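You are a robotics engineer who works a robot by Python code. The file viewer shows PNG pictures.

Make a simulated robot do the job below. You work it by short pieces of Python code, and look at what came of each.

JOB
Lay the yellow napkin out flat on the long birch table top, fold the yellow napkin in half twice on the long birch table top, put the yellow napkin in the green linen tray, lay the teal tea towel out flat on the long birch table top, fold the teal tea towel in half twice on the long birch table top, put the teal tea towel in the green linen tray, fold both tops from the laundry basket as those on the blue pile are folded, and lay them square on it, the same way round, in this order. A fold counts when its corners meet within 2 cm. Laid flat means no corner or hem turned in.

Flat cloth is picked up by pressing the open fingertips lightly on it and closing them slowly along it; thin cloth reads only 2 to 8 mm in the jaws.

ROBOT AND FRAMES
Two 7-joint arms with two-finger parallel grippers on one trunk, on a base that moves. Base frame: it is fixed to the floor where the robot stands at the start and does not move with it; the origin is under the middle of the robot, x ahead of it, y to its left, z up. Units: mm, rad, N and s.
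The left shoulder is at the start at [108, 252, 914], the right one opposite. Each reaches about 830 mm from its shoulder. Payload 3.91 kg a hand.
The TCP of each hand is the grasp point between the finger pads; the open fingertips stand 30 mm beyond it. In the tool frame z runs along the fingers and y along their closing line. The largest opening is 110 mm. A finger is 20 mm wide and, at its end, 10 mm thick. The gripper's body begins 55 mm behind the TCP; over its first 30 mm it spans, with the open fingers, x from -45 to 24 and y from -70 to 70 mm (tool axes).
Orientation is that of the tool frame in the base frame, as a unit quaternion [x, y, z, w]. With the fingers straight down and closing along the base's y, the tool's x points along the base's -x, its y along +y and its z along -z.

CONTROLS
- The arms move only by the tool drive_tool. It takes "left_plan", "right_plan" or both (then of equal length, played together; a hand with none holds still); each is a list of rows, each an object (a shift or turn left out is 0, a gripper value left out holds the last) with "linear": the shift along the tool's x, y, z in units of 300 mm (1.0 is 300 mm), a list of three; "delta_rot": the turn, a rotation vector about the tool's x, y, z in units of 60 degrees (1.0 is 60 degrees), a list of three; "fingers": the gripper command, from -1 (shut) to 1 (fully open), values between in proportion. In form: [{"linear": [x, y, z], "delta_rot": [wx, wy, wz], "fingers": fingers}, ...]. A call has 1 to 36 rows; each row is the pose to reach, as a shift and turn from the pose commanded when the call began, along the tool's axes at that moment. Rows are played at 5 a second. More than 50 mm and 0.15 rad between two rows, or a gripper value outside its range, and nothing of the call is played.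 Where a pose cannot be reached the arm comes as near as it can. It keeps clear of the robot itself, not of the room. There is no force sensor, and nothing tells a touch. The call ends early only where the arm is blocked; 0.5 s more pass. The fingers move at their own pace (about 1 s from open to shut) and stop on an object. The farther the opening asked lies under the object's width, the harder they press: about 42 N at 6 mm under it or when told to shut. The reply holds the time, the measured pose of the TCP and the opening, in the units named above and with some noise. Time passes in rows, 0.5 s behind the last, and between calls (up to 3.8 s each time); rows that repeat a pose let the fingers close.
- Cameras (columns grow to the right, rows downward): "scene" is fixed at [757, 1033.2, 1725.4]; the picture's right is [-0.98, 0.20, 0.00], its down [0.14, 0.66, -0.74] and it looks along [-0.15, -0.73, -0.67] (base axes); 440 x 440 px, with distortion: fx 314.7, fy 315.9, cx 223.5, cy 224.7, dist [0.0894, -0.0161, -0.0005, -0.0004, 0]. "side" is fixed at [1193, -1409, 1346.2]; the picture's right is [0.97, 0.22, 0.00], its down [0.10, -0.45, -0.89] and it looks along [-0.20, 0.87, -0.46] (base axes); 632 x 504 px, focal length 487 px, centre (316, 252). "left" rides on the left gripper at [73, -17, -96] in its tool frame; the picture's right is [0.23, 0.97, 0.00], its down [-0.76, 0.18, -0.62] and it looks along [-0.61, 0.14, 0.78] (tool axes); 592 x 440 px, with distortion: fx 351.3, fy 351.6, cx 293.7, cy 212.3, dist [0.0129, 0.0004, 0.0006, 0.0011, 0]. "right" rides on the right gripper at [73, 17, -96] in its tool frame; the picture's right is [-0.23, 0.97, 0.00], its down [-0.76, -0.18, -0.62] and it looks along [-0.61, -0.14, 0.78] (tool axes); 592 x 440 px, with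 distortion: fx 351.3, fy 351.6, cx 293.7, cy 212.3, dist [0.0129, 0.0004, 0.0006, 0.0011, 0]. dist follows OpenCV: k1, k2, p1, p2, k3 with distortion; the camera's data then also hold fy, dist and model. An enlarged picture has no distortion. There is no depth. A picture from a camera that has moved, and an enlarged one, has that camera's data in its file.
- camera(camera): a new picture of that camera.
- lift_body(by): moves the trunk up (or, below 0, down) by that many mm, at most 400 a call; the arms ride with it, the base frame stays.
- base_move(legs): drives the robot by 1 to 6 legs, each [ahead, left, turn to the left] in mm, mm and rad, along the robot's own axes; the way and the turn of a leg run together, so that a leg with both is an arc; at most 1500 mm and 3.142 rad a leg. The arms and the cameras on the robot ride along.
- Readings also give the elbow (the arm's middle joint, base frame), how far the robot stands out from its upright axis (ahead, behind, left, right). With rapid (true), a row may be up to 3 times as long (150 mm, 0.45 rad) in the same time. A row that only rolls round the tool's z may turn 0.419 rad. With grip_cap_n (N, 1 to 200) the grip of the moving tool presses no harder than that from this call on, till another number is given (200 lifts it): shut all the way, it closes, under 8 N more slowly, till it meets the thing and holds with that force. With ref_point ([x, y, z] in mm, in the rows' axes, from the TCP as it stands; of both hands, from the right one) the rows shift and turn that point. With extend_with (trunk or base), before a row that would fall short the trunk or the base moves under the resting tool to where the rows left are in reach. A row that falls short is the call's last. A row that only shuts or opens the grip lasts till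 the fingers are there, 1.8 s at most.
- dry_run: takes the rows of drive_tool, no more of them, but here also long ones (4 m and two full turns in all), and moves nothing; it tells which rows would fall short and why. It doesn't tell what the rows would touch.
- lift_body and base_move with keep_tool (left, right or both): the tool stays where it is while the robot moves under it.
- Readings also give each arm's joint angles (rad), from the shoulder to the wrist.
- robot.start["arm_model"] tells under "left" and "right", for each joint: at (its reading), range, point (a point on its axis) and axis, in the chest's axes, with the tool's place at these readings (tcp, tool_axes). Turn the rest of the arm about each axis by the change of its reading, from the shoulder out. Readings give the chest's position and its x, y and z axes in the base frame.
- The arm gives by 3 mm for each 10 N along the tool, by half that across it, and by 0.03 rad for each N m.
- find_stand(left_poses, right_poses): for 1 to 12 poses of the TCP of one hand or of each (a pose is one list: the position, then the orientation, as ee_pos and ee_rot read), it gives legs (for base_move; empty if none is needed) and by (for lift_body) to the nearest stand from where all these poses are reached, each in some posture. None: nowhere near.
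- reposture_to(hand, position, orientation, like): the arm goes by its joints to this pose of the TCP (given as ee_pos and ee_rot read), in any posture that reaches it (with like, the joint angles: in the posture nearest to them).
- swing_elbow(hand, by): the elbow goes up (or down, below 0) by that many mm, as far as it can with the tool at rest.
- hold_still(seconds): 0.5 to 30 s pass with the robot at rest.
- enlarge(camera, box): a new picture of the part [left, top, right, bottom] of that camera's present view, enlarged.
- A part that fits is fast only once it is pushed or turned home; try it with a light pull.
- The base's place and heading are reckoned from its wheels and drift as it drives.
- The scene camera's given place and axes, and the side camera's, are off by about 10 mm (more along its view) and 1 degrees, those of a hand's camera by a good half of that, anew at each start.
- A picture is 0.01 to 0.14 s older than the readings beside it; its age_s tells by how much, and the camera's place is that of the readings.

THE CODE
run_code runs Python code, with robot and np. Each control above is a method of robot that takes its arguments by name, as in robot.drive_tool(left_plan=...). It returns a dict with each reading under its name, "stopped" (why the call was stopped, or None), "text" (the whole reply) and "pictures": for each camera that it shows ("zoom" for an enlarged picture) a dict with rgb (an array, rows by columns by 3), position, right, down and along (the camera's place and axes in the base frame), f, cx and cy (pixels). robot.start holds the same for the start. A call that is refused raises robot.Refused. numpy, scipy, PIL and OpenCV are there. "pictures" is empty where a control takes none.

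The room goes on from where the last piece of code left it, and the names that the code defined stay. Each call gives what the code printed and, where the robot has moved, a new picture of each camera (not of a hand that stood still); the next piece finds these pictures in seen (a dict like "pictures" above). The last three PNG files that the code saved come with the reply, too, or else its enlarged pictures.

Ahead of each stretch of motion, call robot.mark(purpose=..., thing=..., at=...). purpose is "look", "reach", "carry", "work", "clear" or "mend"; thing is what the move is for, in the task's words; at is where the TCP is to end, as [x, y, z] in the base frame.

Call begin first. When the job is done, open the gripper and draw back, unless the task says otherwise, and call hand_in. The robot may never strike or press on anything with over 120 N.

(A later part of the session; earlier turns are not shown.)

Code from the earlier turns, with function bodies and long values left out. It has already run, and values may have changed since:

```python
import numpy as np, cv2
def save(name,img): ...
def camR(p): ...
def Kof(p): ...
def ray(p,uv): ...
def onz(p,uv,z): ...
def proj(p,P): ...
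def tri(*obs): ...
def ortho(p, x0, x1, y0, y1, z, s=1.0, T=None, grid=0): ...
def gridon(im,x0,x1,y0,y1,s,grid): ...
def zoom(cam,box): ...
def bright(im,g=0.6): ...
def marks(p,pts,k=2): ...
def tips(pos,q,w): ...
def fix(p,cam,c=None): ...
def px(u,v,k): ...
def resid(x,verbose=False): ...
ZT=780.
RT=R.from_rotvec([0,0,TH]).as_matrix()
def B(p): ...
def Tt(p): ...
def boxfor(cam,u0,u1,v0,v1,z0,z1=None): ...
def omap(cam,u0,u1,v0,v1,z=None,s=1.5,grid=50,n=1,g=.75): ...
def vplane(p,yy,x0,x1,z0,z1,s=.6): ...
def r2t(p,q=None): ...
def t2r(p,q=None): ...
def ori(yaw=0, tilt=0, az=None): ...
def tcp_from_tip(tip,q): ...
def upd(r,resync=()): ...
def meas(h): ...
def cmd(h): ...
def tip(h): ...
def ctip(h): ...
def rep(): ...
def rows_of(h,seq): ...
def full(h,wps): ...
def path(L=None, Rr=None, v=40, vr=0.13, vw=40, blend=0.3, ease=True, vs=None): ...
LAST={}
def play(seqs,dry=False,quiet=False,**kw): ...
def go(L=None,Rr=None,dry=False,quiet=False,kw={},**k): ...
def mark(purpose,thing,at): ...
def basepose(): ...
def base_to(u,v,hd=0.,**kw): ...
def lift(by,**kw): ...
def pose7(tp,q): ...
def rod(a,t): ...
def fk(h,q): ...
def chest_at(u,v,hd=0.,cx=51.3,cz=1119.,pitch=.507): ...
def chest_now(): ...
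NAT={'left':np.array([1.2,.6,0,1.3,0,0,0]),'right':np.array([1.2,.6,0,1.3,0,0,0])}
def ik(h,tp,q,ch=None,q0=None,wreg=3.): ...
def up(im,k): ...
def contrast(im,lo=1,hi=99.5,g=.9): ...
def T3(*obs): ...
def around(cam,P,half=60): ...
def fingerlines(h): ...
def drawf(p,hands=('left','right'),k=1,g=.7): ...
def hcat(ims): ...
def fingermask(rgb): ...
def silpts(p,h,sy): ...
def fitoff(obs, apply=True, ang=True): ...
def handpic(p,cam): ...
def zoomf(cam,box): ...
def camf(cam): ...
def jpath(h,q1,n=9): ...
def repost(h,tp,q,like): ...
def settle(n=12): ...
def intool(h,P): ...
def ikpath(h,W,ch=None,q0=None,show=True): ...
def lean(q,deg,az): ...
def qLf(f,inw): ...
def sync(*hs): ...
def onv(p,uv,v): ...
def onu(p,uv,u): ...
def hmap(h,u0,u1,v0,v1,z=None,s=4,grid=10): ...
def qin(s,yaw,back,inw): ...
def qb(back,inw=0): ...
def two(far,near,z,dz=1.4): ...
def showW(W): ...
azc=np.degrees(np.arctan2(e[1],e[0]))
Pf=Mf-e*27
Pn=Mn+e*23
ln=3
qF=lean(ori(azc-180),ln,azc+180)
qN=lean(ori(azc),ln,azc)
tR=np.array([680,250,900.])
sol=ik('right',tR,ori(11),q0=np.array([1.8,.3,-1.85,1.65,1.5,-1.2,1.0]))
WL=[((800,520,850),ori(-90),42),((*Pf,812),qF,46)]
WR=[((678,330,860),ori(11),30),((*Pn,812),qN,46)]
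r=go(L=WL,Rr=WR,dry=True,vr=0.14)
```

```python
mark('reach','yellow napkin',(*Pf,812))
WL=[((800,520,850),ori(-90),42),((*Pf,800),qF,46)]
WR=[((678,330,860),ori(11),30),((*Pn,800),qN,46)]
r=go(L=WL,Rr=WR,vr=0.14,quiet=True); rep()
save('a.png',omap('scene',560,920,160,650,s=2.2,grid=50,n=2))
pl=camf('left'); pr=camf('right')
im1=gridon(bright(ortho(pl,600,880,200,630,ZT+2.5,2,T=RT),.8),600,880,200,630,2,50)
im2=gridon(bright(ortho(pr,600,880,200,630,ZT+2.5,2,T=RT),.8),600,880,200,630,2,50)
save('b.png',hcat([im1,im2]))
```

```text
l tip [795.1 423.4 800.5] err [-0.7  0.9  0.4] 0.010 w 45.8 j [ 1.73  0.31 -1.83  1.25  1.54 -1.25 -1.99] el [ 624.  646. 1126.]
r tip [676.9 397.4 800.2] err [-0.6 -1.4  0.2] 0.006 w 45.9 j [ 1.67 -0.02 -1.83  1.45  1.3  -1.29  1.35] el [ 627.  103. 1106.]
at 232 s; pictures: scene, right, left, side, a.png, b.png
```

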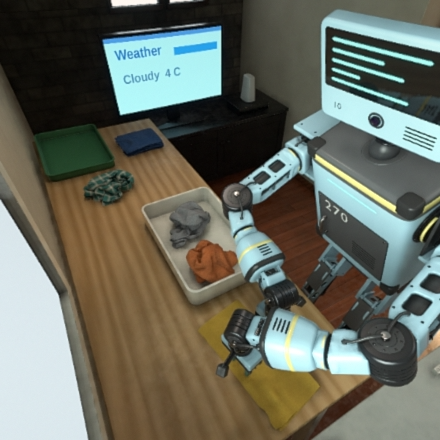

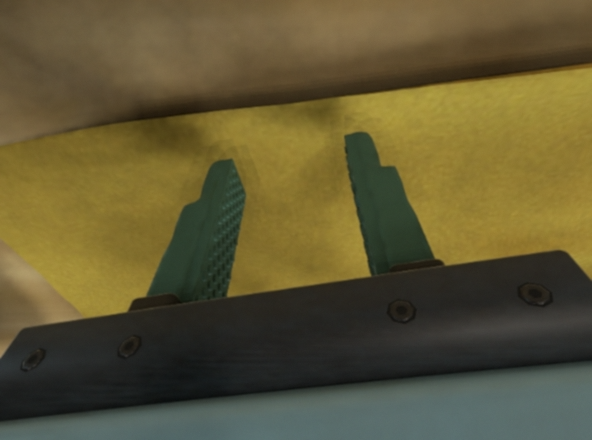

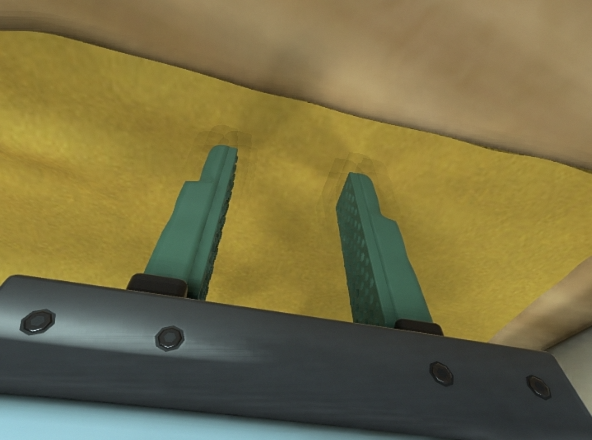

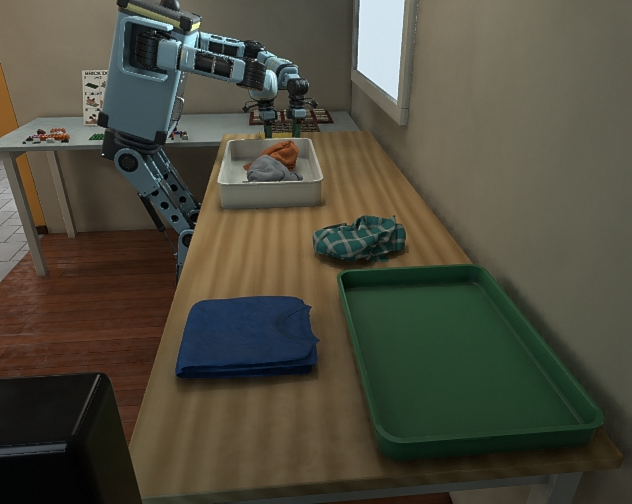

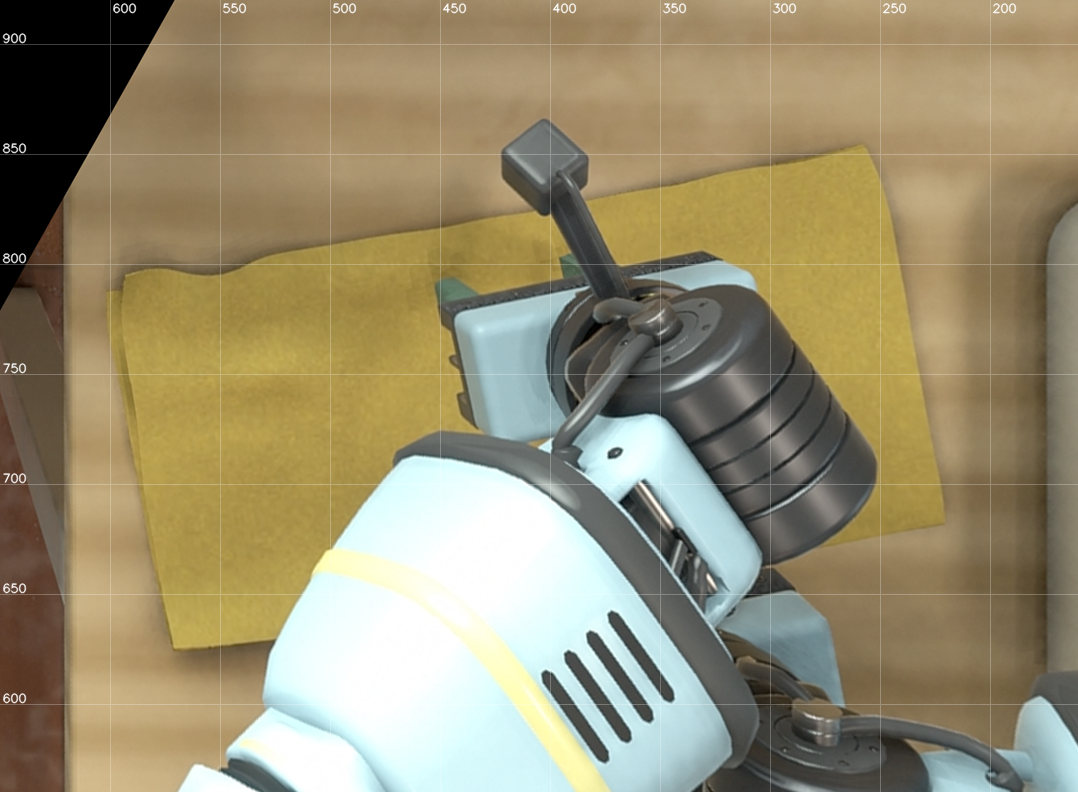

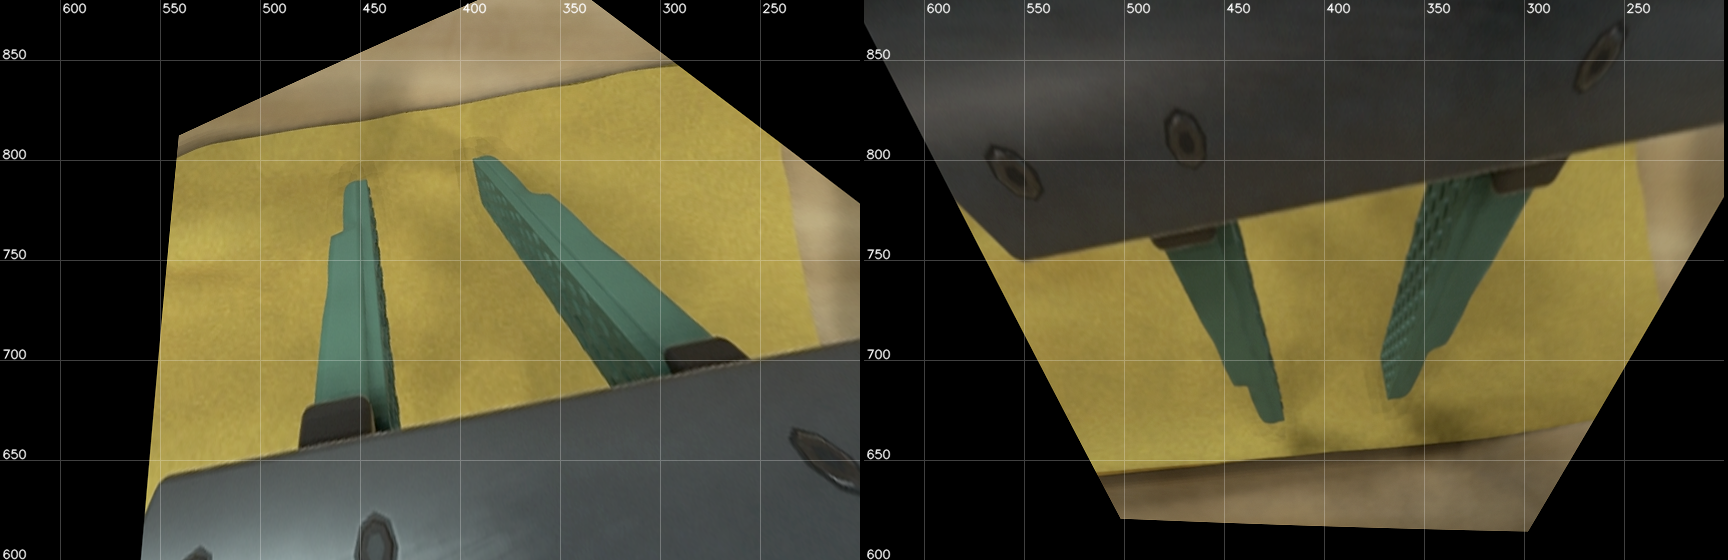

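```python
Pf2=Pf+[0,-0.8]; Pn2=Pn+[0,2.6]
def pinch(L=None,Rr=None,step=4.5,hold=2):
    # L,Rr: (tip,q,w0) ; closes slowly at that pose
    n=int(max([x[2] for x in (L,Rr) if x is not None])/step)+1
    seqs={}
    for h,x in (('left',L),('right',Rr)):
        if x is None: continue
        seqs[h]=[(np.array(x[0],float),x[1],max(0.,x[2]*(1-(i+1)/n))) for i in range(n)]+[(np.array(x[0],float),x[1],0.)]*hold
    return play(seqs,quiet=True)
mark('reach','yellow napkin',(*Pf2,779))
go(L=[((*Pf2,778.6),qF,46)],Rr=[((*Pn2,778.6),qN,46)],v=8,quiet=True); rep()
print(type(path(L=[((*Pf2,800),qF,46)])), path(L=[((*Pf2,800),qF,46)]).keys() if isinstance(path(L=[((*Pf2,800),qF,46)]),dict) else None)
pinch(((*Pf2,778.6),qF,46),((*Pn2,778.6),qN,46)); rep()
save('a.png',hcat([bright(camf('left')['rgb'],.8),bright(camf('right')['rgb'],.8)]))
save('b.png',omap('scene',560,920,160,650,s=2.2,grid=50,n=2))
```

```text
l tip [795.1 421.5 782. ] err [-0.8 -0.   3.4] 0.006 w 45.8 j [ 1.69  0.3  -1.83  1.22  1.52 -1.22 -2.  ] el [ 621.  640. 1118.]
r tip [675.9 400.3 781.6] err [-1.6 -1.2  3. ] 0.006 w 45.5 j [ 1.64 -0.04 -1.84  1.4   1.28 -1.27  1.33] el [ 621.  108. 1098.]
<class 'dict'> dict_keys(['left'])
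l tip [795.4 422.4 781.6] err [-0.5  0.9  3. ] 0.010 w 1.9 j [ 1.69  0.3  -1.83  1.22  1.52 -1.22 -2.01] el [ 620.  638. 1116.]
r tip [675.9 400.9 781.7] err [-1.6 -0.7  3.1] 0.004 w 2.0 j [ 1.64 -0.04 -1.84  1.4   1.27 -1.26  1.34] el [ 624.  109. 1095.]
at 239 s; pictures: scene, right, left, side, a.png, b.png
```

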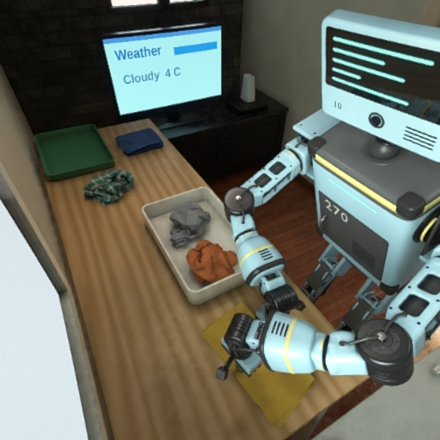

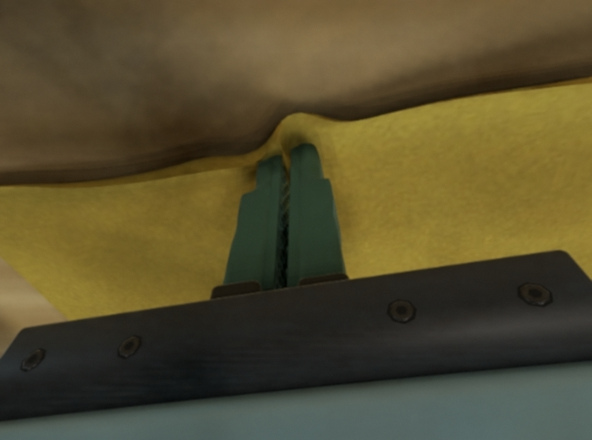

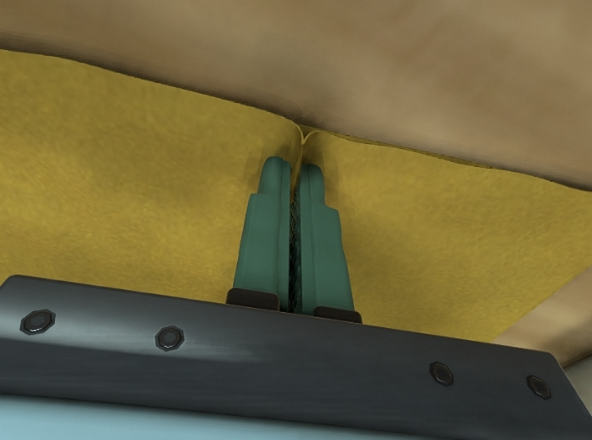

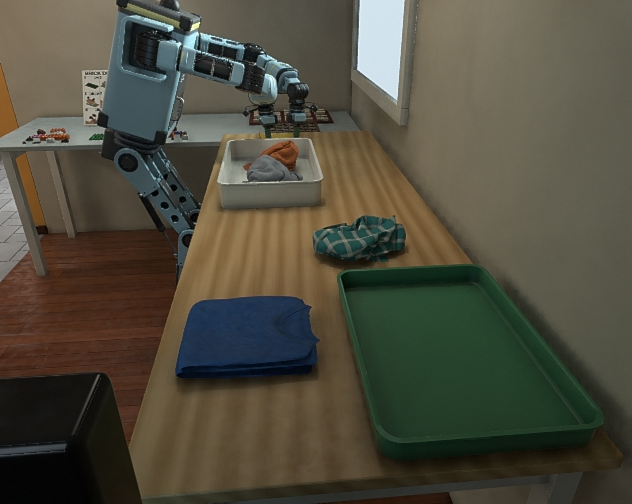

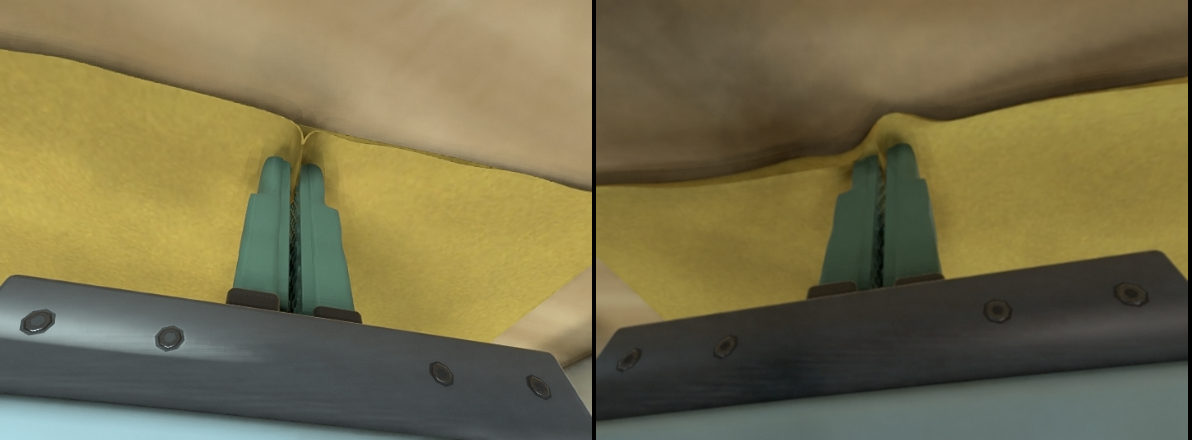

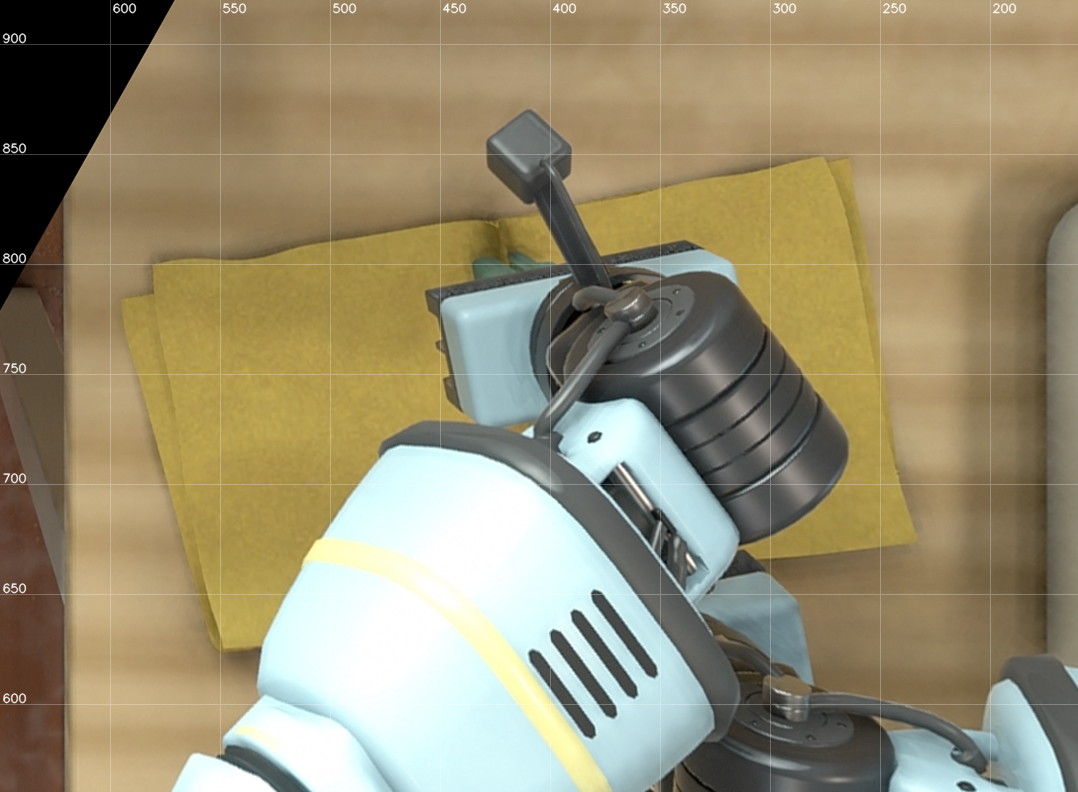

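```python
a=zoomf('left',[240,100,360,200]); b=zoomf('right',[225,90,345,190])
save('a.png',hcat([contrast(a['rgb']),contrast(b['rgb'])]))
save('b.png',contrast(around('scene',(815,425,785),22)['rgb']))
```

```text
at 239 s; pictures: a.png, b.png
```

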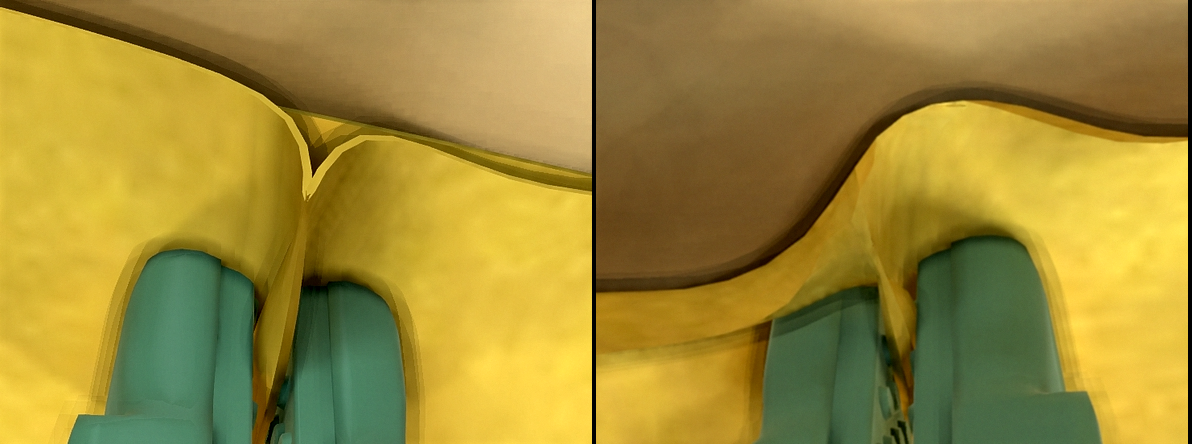

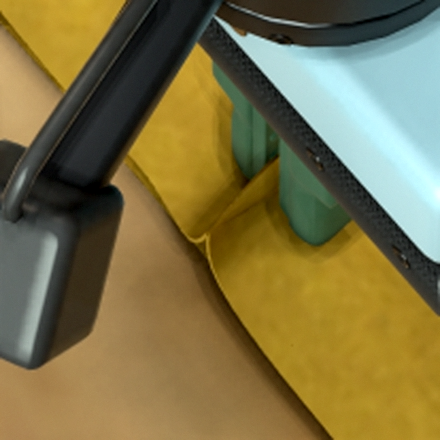

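```python
c0=(Pf2+Pn2)/2; hs=np.linalg.norm(Pf2-Pn2)/2; a0=np.degrees(np.arctan2(*(Pf2-Pn2)[::-1])); print(c0,hs,a0)
c1=np.array([606.,365.])
def slidepose(s,z=779.5,w=0):
    a=a0+(90-a0)*s; c=c0+(c1-c0)*s**1.5; e=np.array([np.cos(np.radians(a)),np.sin(np.radians(a))])
    return ((*(c+hs*e),z),lean(ori(a-180),ln,a+180),w),((*(c-hs*e),z),lean(ori(a),ln,a),w)
S=[slidepose(s) for s in np.linspace(0.1,1,10)]
r=go(L=[s[0] for s in S],Rr=[s[1] for s in S],dry=True,v=15,vr=0.07); print(r['text'][:400])
if 'every row' in r['text']:
    mark('work','yellow napkin',S[-1][0][0])
    go(L=[s[0] for s in S[:4]],Rr=[s[1] for s in S[:4]],v=15,vr=0.07,quiet=True); rep()
    save('b.png',omap('scene',460,960,160,650,s=2,grid=50,n=2))
```

```text
[736.78772028 411.51340161] 60.0544581180666 9.553860896210379
dry 21 rows: every row is in reach
every row is in reach
l tip [748.7 440.5 781.7] err [0.  0.6 2.2] 0.010 w 1.9 j [ 1.7   0.45 -1.85  1.51  1.43 -1.18 -1.31] el [ 609.  688. 1120.]
r tip [658.3 360.9 782. ] err [-0.4  1.1  2.5] 0.008 w 2.0 j [ 1.68  0.09 -1.9   1.6   1.27 -1.2   0.88] el [ 628.   66. 1110.]
at 242 s; pictures: scene, right, left, side, b.png
```

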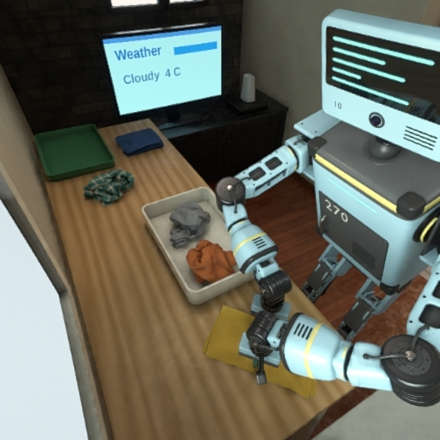

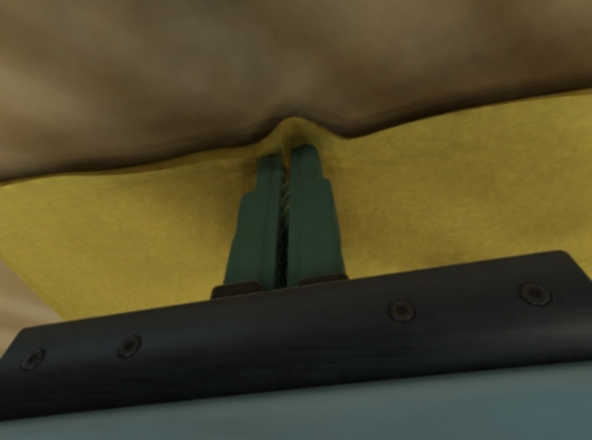

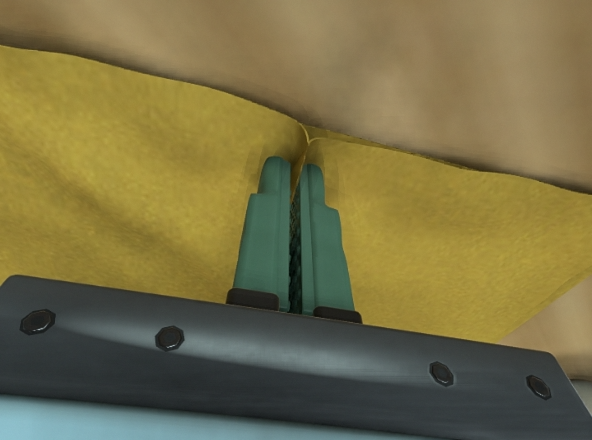

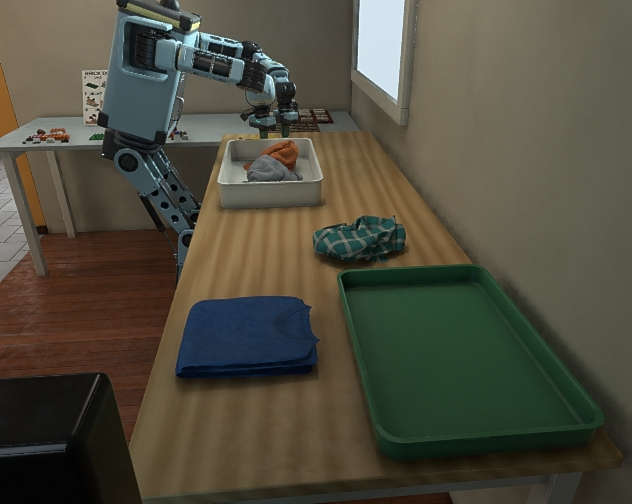

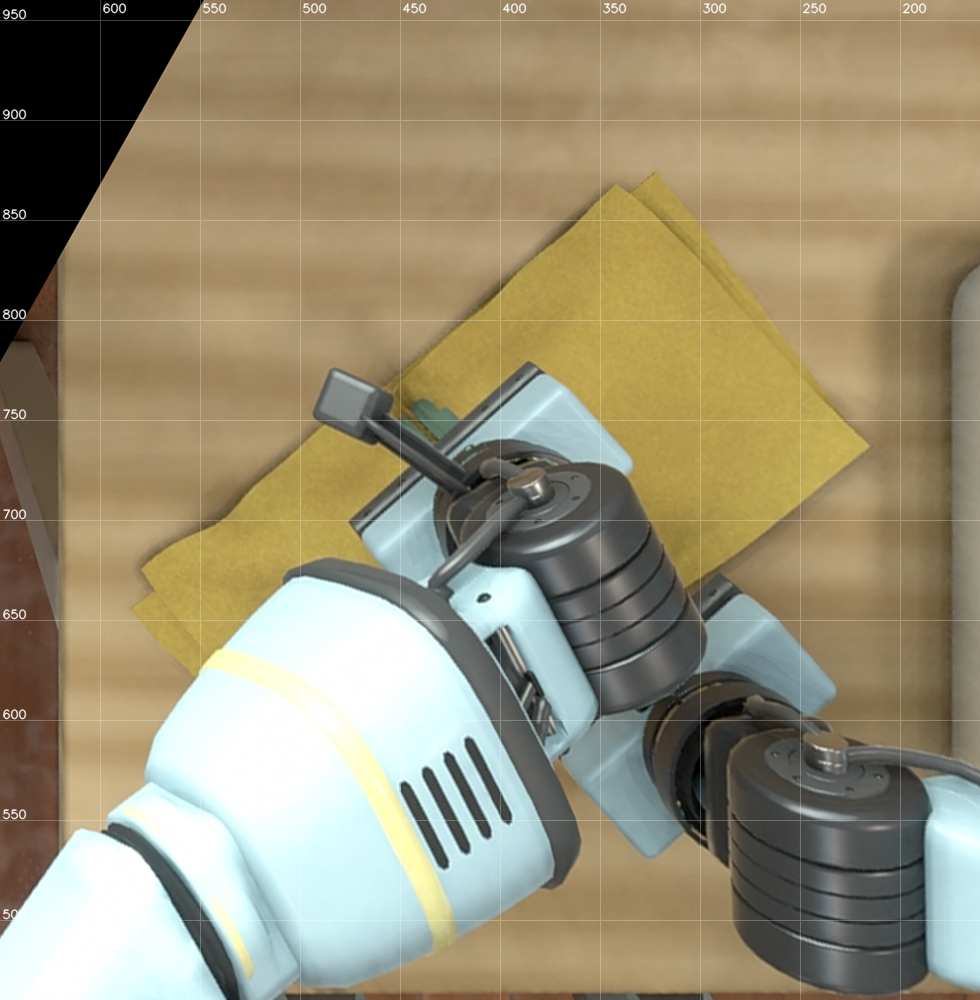

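```python
go(L=[s[0] for s in S[4:]],Rr=[s[1] for s in S[4:]],v=15,vr=0.07,quiet=True); rep()
a=omap('scene',400,850,200,560,s=2,grid=50,n=2)
e=slidepose(1,779.8,44)
go(L=[e[0]],Rr=[e[1]],vw=6,ease=False,quiet=True); rep()
save('b.png',hcat([a,omap('scene',400,850,200,560,s=2,grid=50,n=2)]))
```

```text
l tip [607.1 426.8 782. ] err [1.1 1.7 2.5] 0.008 w 1.9 j [ 1.61  0.58 -1.88  2.05  1.1  -1.24  0.  ] el [ 582.  727. 1098.]
r tip [606.8 304.1 781.6] err [ 0.7 -0.8  2.1] 0.005 w 2.0 j [ 1.78  0.23 -2.04  1.89  1.24 -1.1   0.21] el [ 629.   18. 1137.]
l tip [606.1 425.6 782.8] err [0.1 0.5 3. ] 0.005 w 43.4 j [ 1.61  0.58 -1.88  2.05  1.1  -1.24  0.01] el [ 582.  727. 1098.]
r tip [606.4 304.  781.7] err [ 0.4 -0.8  1.9] 0.004 w 43.3 j [ 1.78  0.23 -2.04  1.89  1.24 -1.1   0.2 ] el [ 635.   17. 1132.]
at 247 s; pictures: scene, right, left, side, b.png
```

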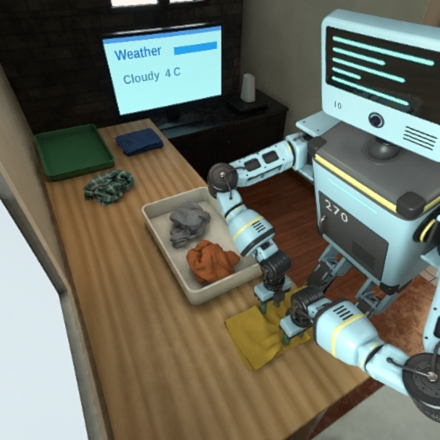

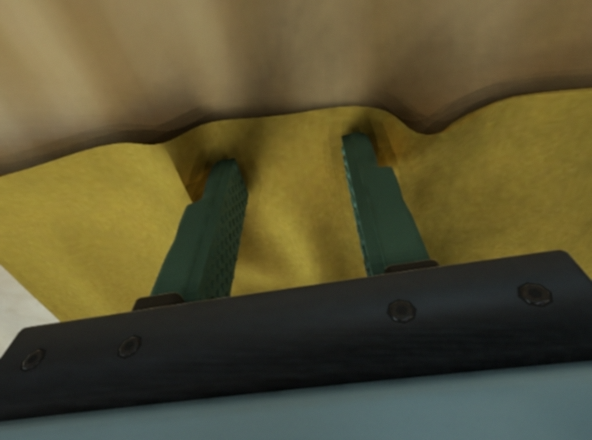

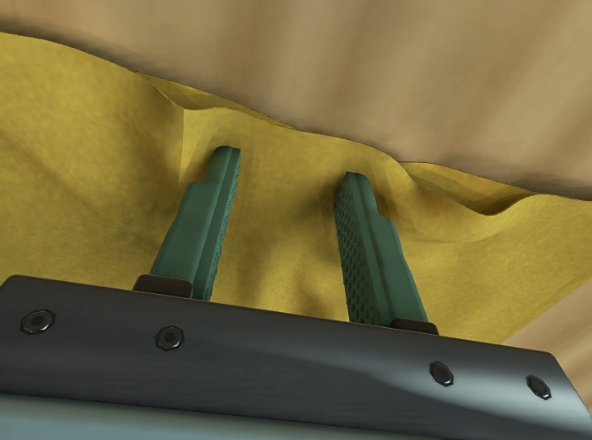

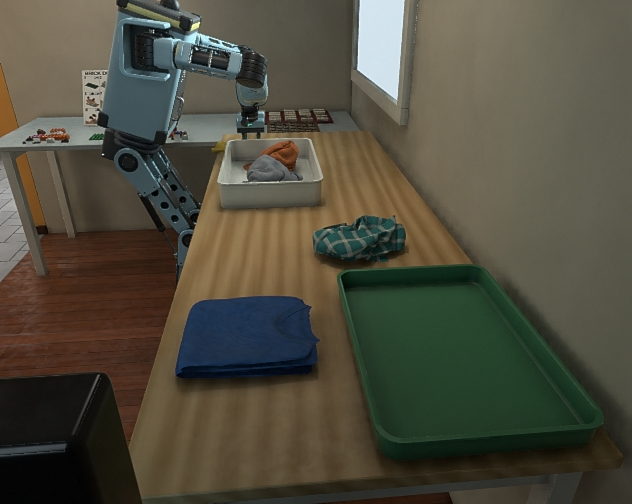

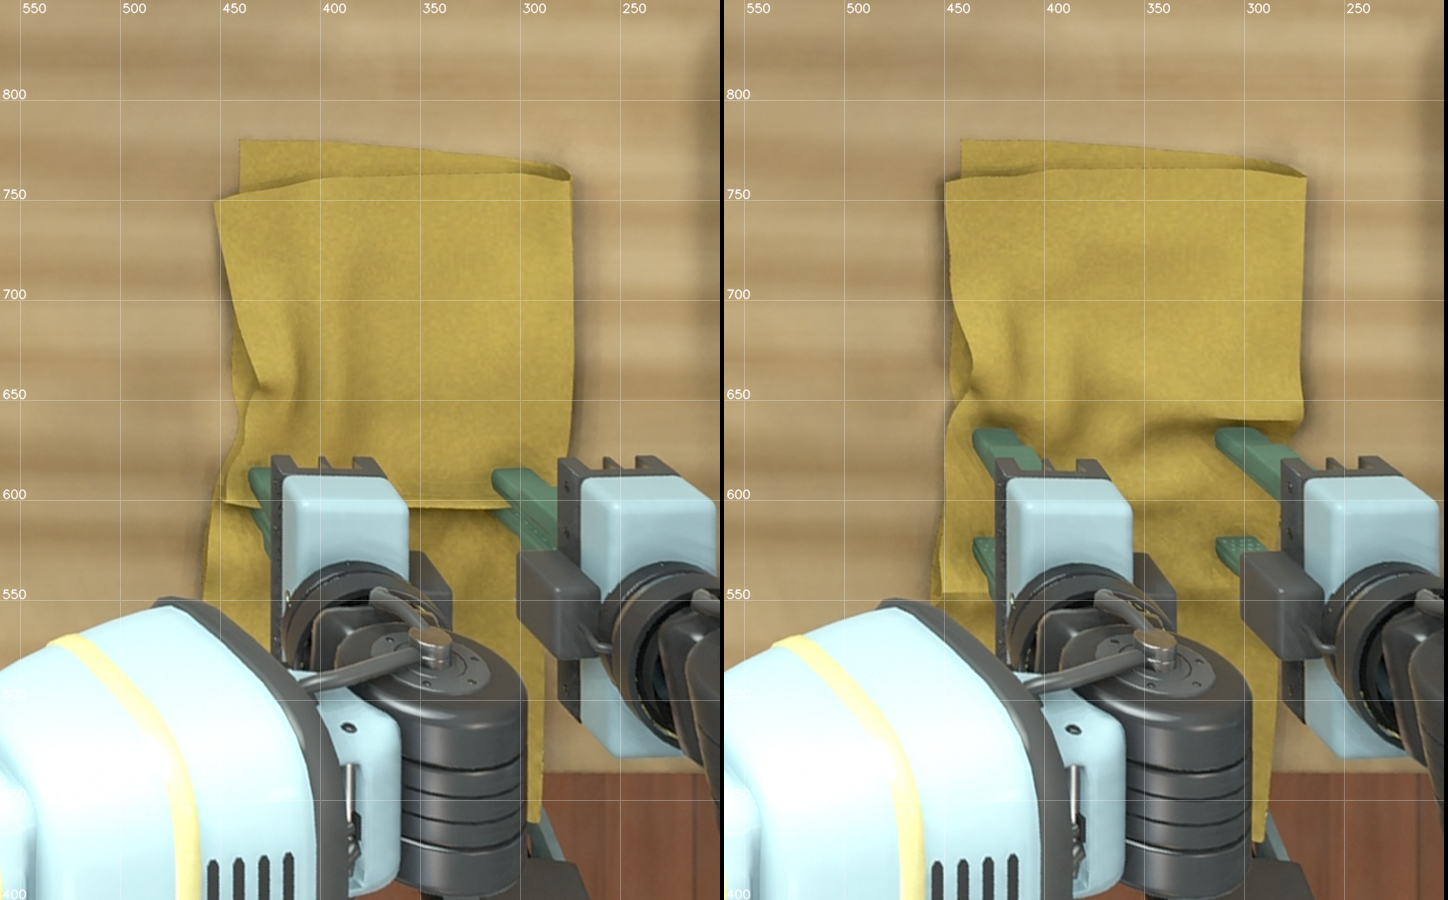

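```python
mark('clear','yellow napkin',(560,470,850))
go(L=[((606,425,815),None,44),((570,500,850),ori(-90),30)],Rr=[((606,305,815),None,44),((640,280,850),ori(90),30)],v=25,quiet=True); rep()
save('b.png',omap('scene',400,850,200,560,s=2.4,grid=50,n=2))
save('a.png',hcat([bright(camf('left')['rgb'],.8),bright(camf('right')['rgb'],.8)]))
save('c.png',bright(around('side',(450,365,770),28)['rgb'],.7))
```

```text
l tip [571.7 501.8 852.3] err [1.9 1.8 2.3] 0.007 w 29.9 j [ 1.75  0.83 -1.87  2.35  1.2  -1.36 -0.01] el [ 546.  797. 1147.]
r tip [640.4 279.3 850.6] err [ 0.4 -0.8  0.6] 0.004 w 30.1 j [ 1.92  0.31 -1.97  1.93  1.43 -1.2   0.08] el [ 631.   -7. 1189.]
at 249 s; pictures: scene, right, left, side, b.png, a.png, c.png
```

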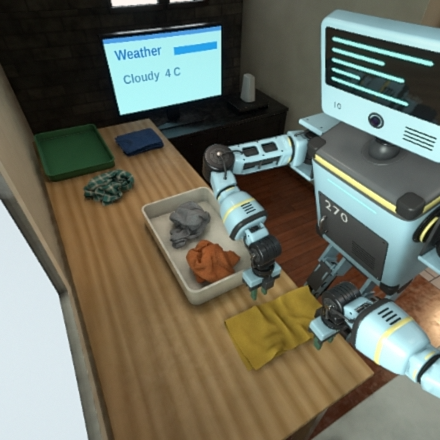

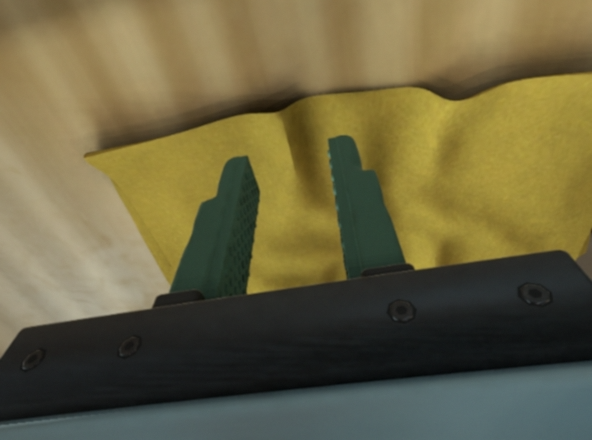

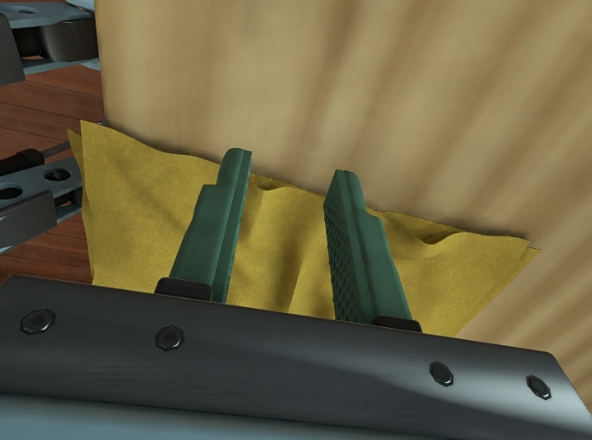

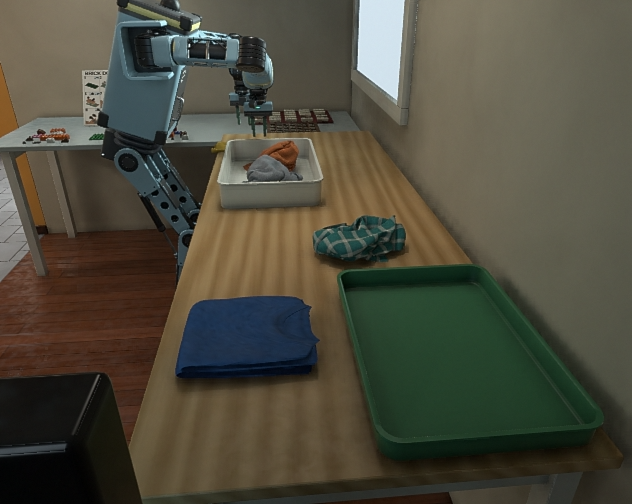

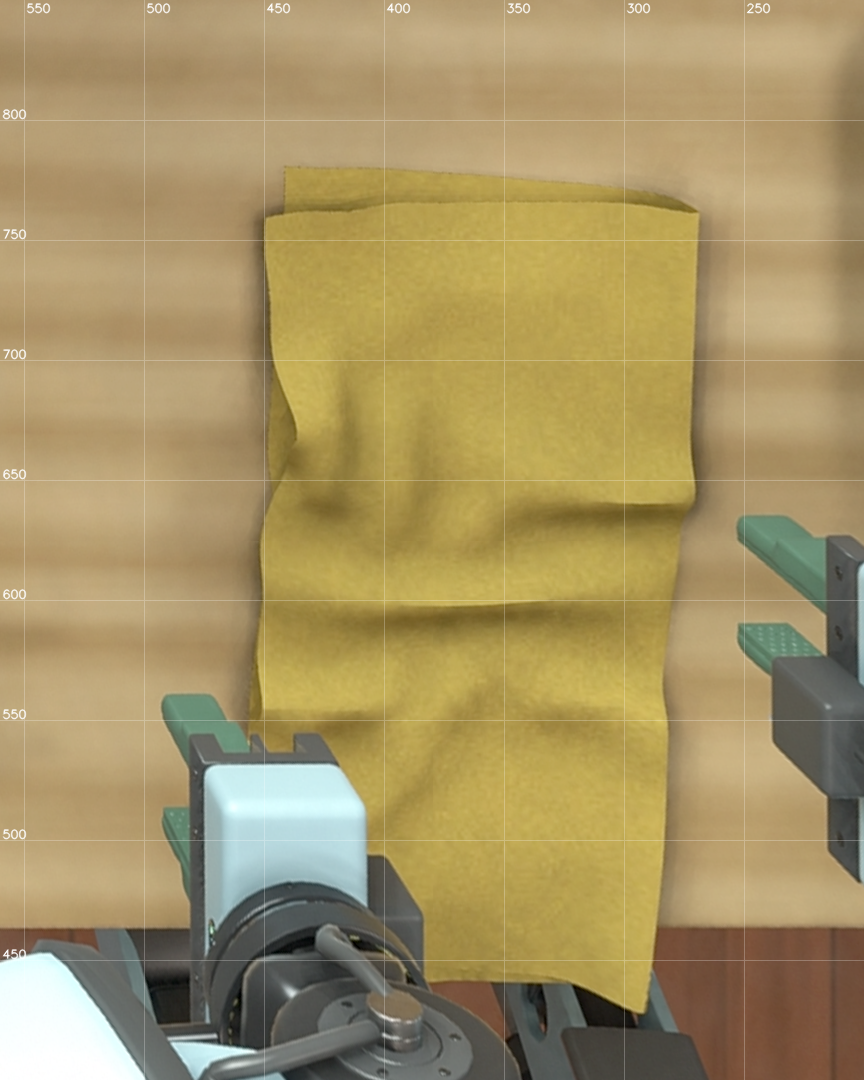

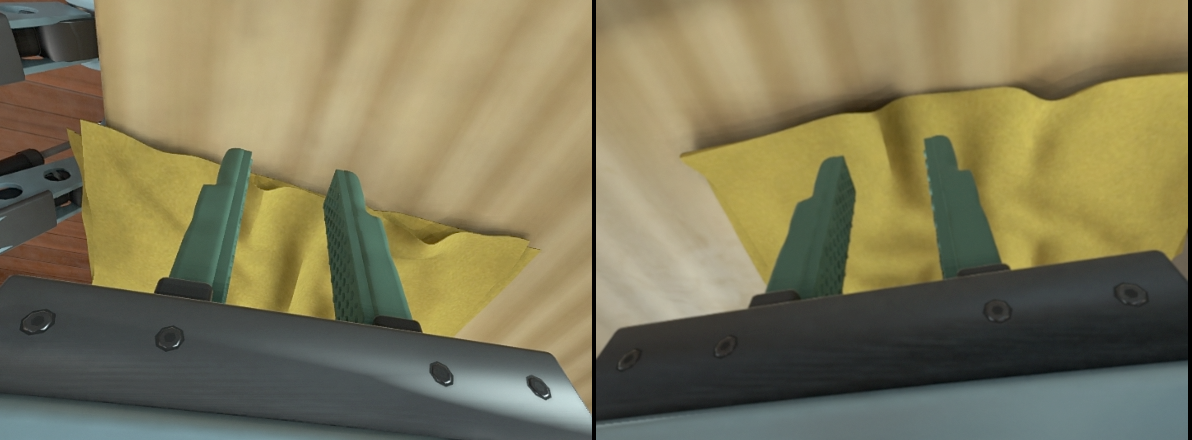

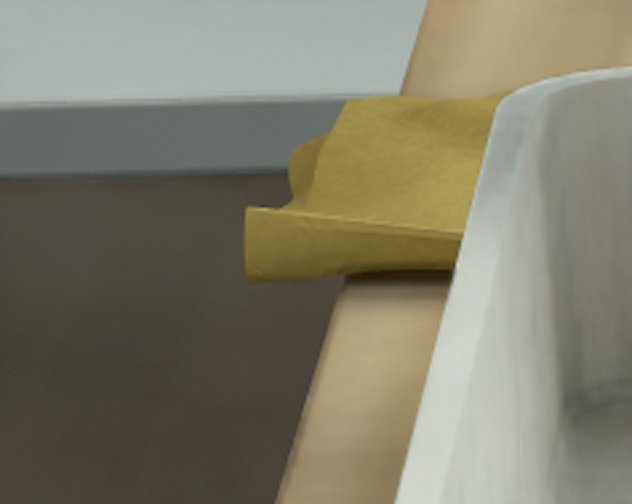

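```python
pl=camf('left')
print(onz(pl,(81,121),783),onz(pl,(67,130),776),onz(pl,(529,239),783),onz(pl,(543,249),781))
WL=[((510,430,815),ori(-90),0),((498,412,797),ori(-90),0),((498,412,780),None,0)]
WR=[((705,385,825),ori(75),0),((724,412,797),ori(70),0),((724,412,780),None,0)]
r=go(L=WL+[((487,412,780),None,0)],Rr=WR+[((747,406,780),None,0)],dry=True); print(r['text'][:300])
if 'every row' in r['text']:
    mark('work','yellow napkin',(747,406,780))
    go(L=WL,Rr=WR,vs=[35,20,8],quiet=True); rep()
    go(L=[((487,412,780),None,0)],Rr=[((747,406,780),None,0)],v=5,quiet=True); rep()
    save('b.png',omap('scene',400,850,200,560,s=2.4,grid=50,n=2))
    save('a.png',hcat([bright(camf('left')['rgb'],.8),bright(camf('right')['rgb'],.8)]))
```

```text
[284.13545868 587.77524537 783.        ] [275.6261161  572.07253938 776.        ] [589.57171091 664.59202337 783.        ] [610.0314072  662.81204793 781.        ]
dry 7 rows: every row is in reach
every row is in reach
l tip [496.8 413.5 783. ] err [-1.2  1.3  3. ] 0.008 w 0.1 j [ 1.52  0.49 -1.96  2.3   0.92 -1.42  0.36] el [ 584.  702. 1066.]
r tip [723.2 410.9 782.1] err [-0.8 -1.1  2.1] 0.001 w 0.0 j [ 1.7  -0.14 -1.92  1.11  1.51 -1.2   0.09] el [ 620.  145. 1117.]
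l tip [486.1 413.5 782.4] err [-0.8  1.3  2.4] 0.006 w 0.1 j [ 1.51  0.48 -1.96  2.33  0.9  -1.44  0.39] el [ 582.  700. 1062.]
r tip [744.8 406.3 781.5] err [-2.1  0.3  1.5] 0.005 w 0.0 j [ 1.7  -0.16 -1.92  1.01  1.55 -1.19 -0.  ] el [ 622.  148. 1117.]
at 253 s; pictures: scene, right, left, side, b.png, a.png
```

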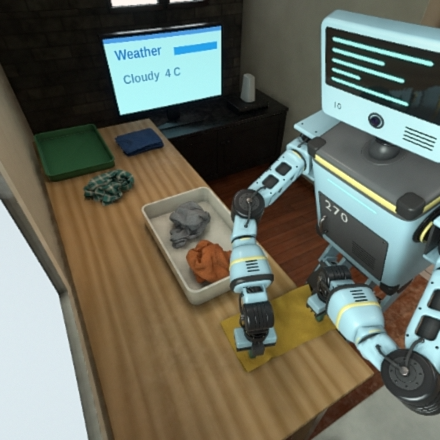

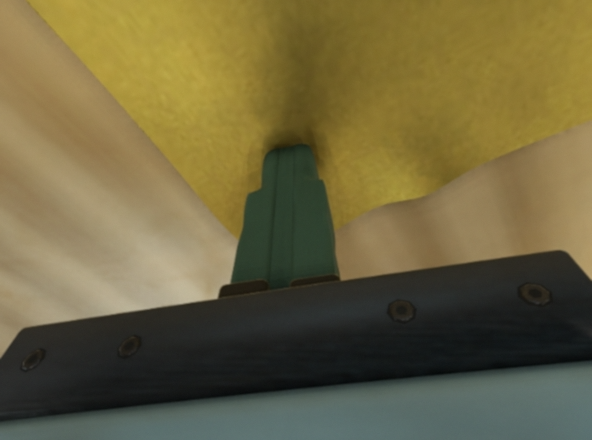

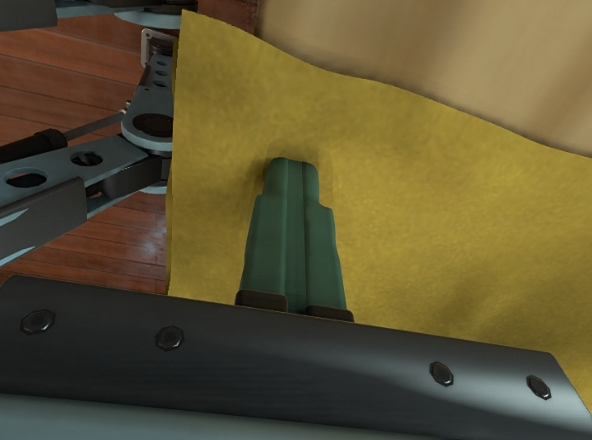

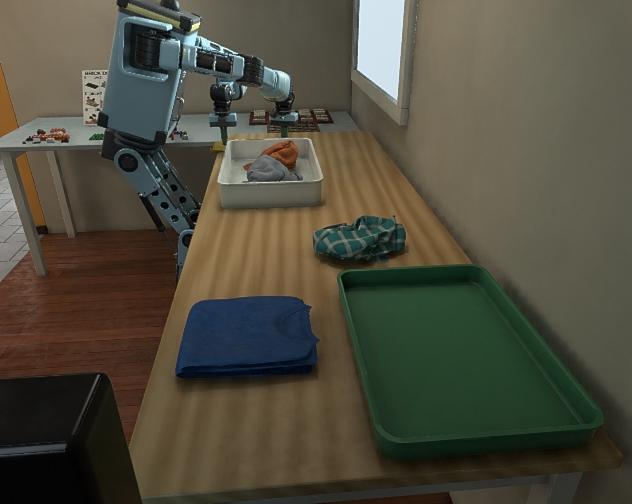

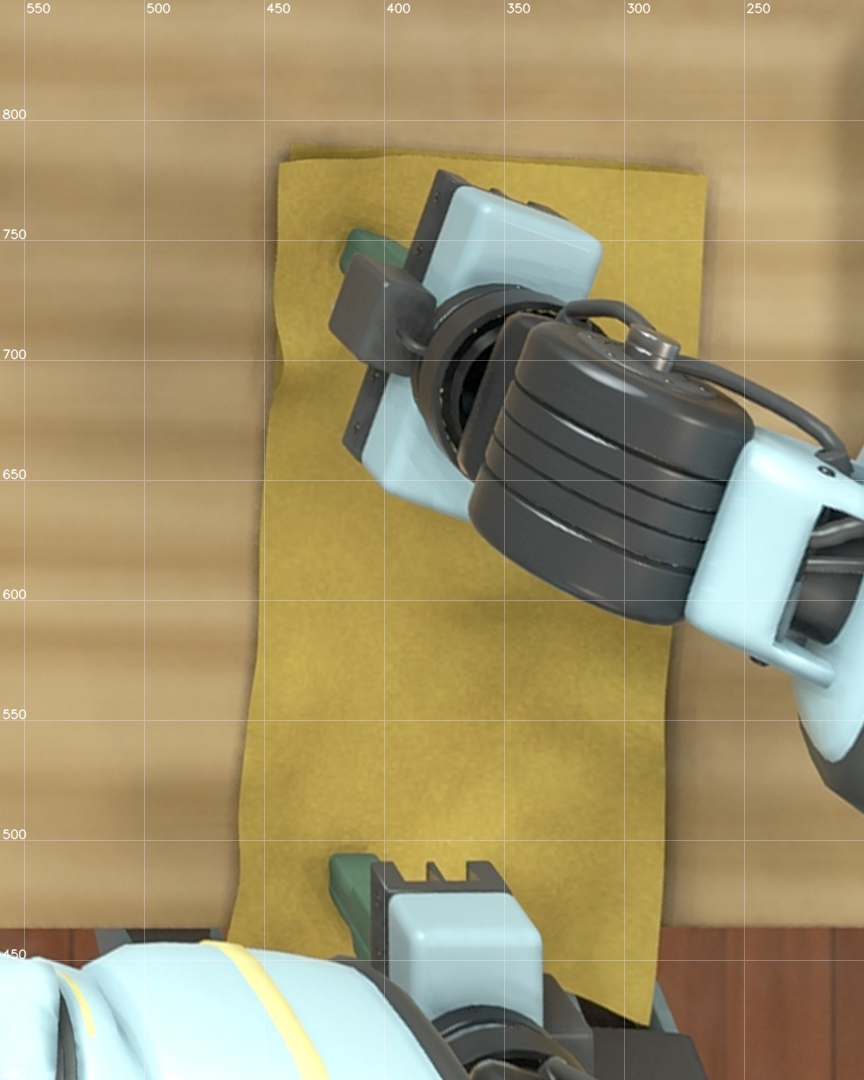

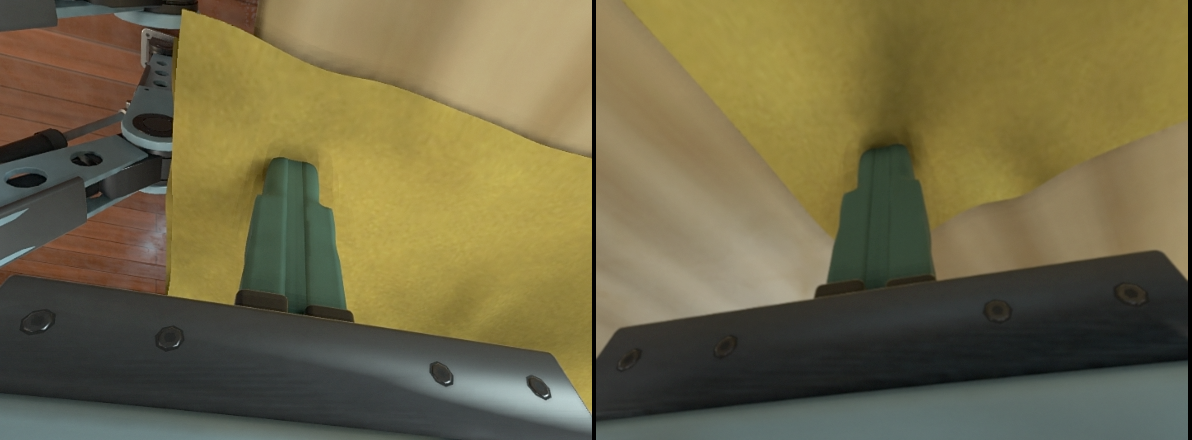

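```python
go(L=[((476,412,780),None,0)],Rr=[((735,406,780),None,0)],v=6,quiet=True)
mark('clear','yellow napkin',(480,425,850))
go(L=[((478,414,810),None,0),((490,430,860),None,20)],Rr=[((733,404,810),None,0),((660,340,860),ori(90),20)],v=30,quiet=True); rep()
ps=camf('side')
for nm,uv in [('belly low',(166,134)),('belly mid',(184,95)),('thigh1',(168,165)),('thigh2',(198,205))]:
    print(nm,[np.round(onv(ps,uv,v)) for v in (200,320)])
print(LAST['text'] if isinstance(LAST,dict) and 'text' in LAST else LAST.keys() if isinstance(LAST,dict) else type(LAST))
save('b.png',omap('scene',400,850,200,560,s=2.4,grid=50,n=2))
save('c.png',bright(zoomf('side',[90,0,330,260])['rgb'],.7))
```

```text
l tip [489.9 433.  860.3] err [-0.1  3.   0.3] 0.003 w 22.8 j [ 1.65  0.56 -1.85  2.5   1.1  -1.51  0.41] el [ 594.  724. 1108.]
r tip [660.6 340.1 861.5] err [0.7 0.2 1.5] 0.009 w 19.7 j [ 1.9   0.14 -1.9   1.72  1.5  -1.24  0.02] el [ 638.   47. 1184.]
belly low [array([287., 200., 889.]), array([262., 320., 860.])]
belly mid [array([ 372.,  200., 1031.]), array([ 353.,  320., 1011.])]
thigh1 [array([277., 200., 766.]), array([252., 320., 730.])]
thigh2 [array([374., 200., 593.]), array([355., 320., 545.])]
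dict_keys(['r'])
at 256 s; pictures: scene, right, left, side, b.png, c.png
```

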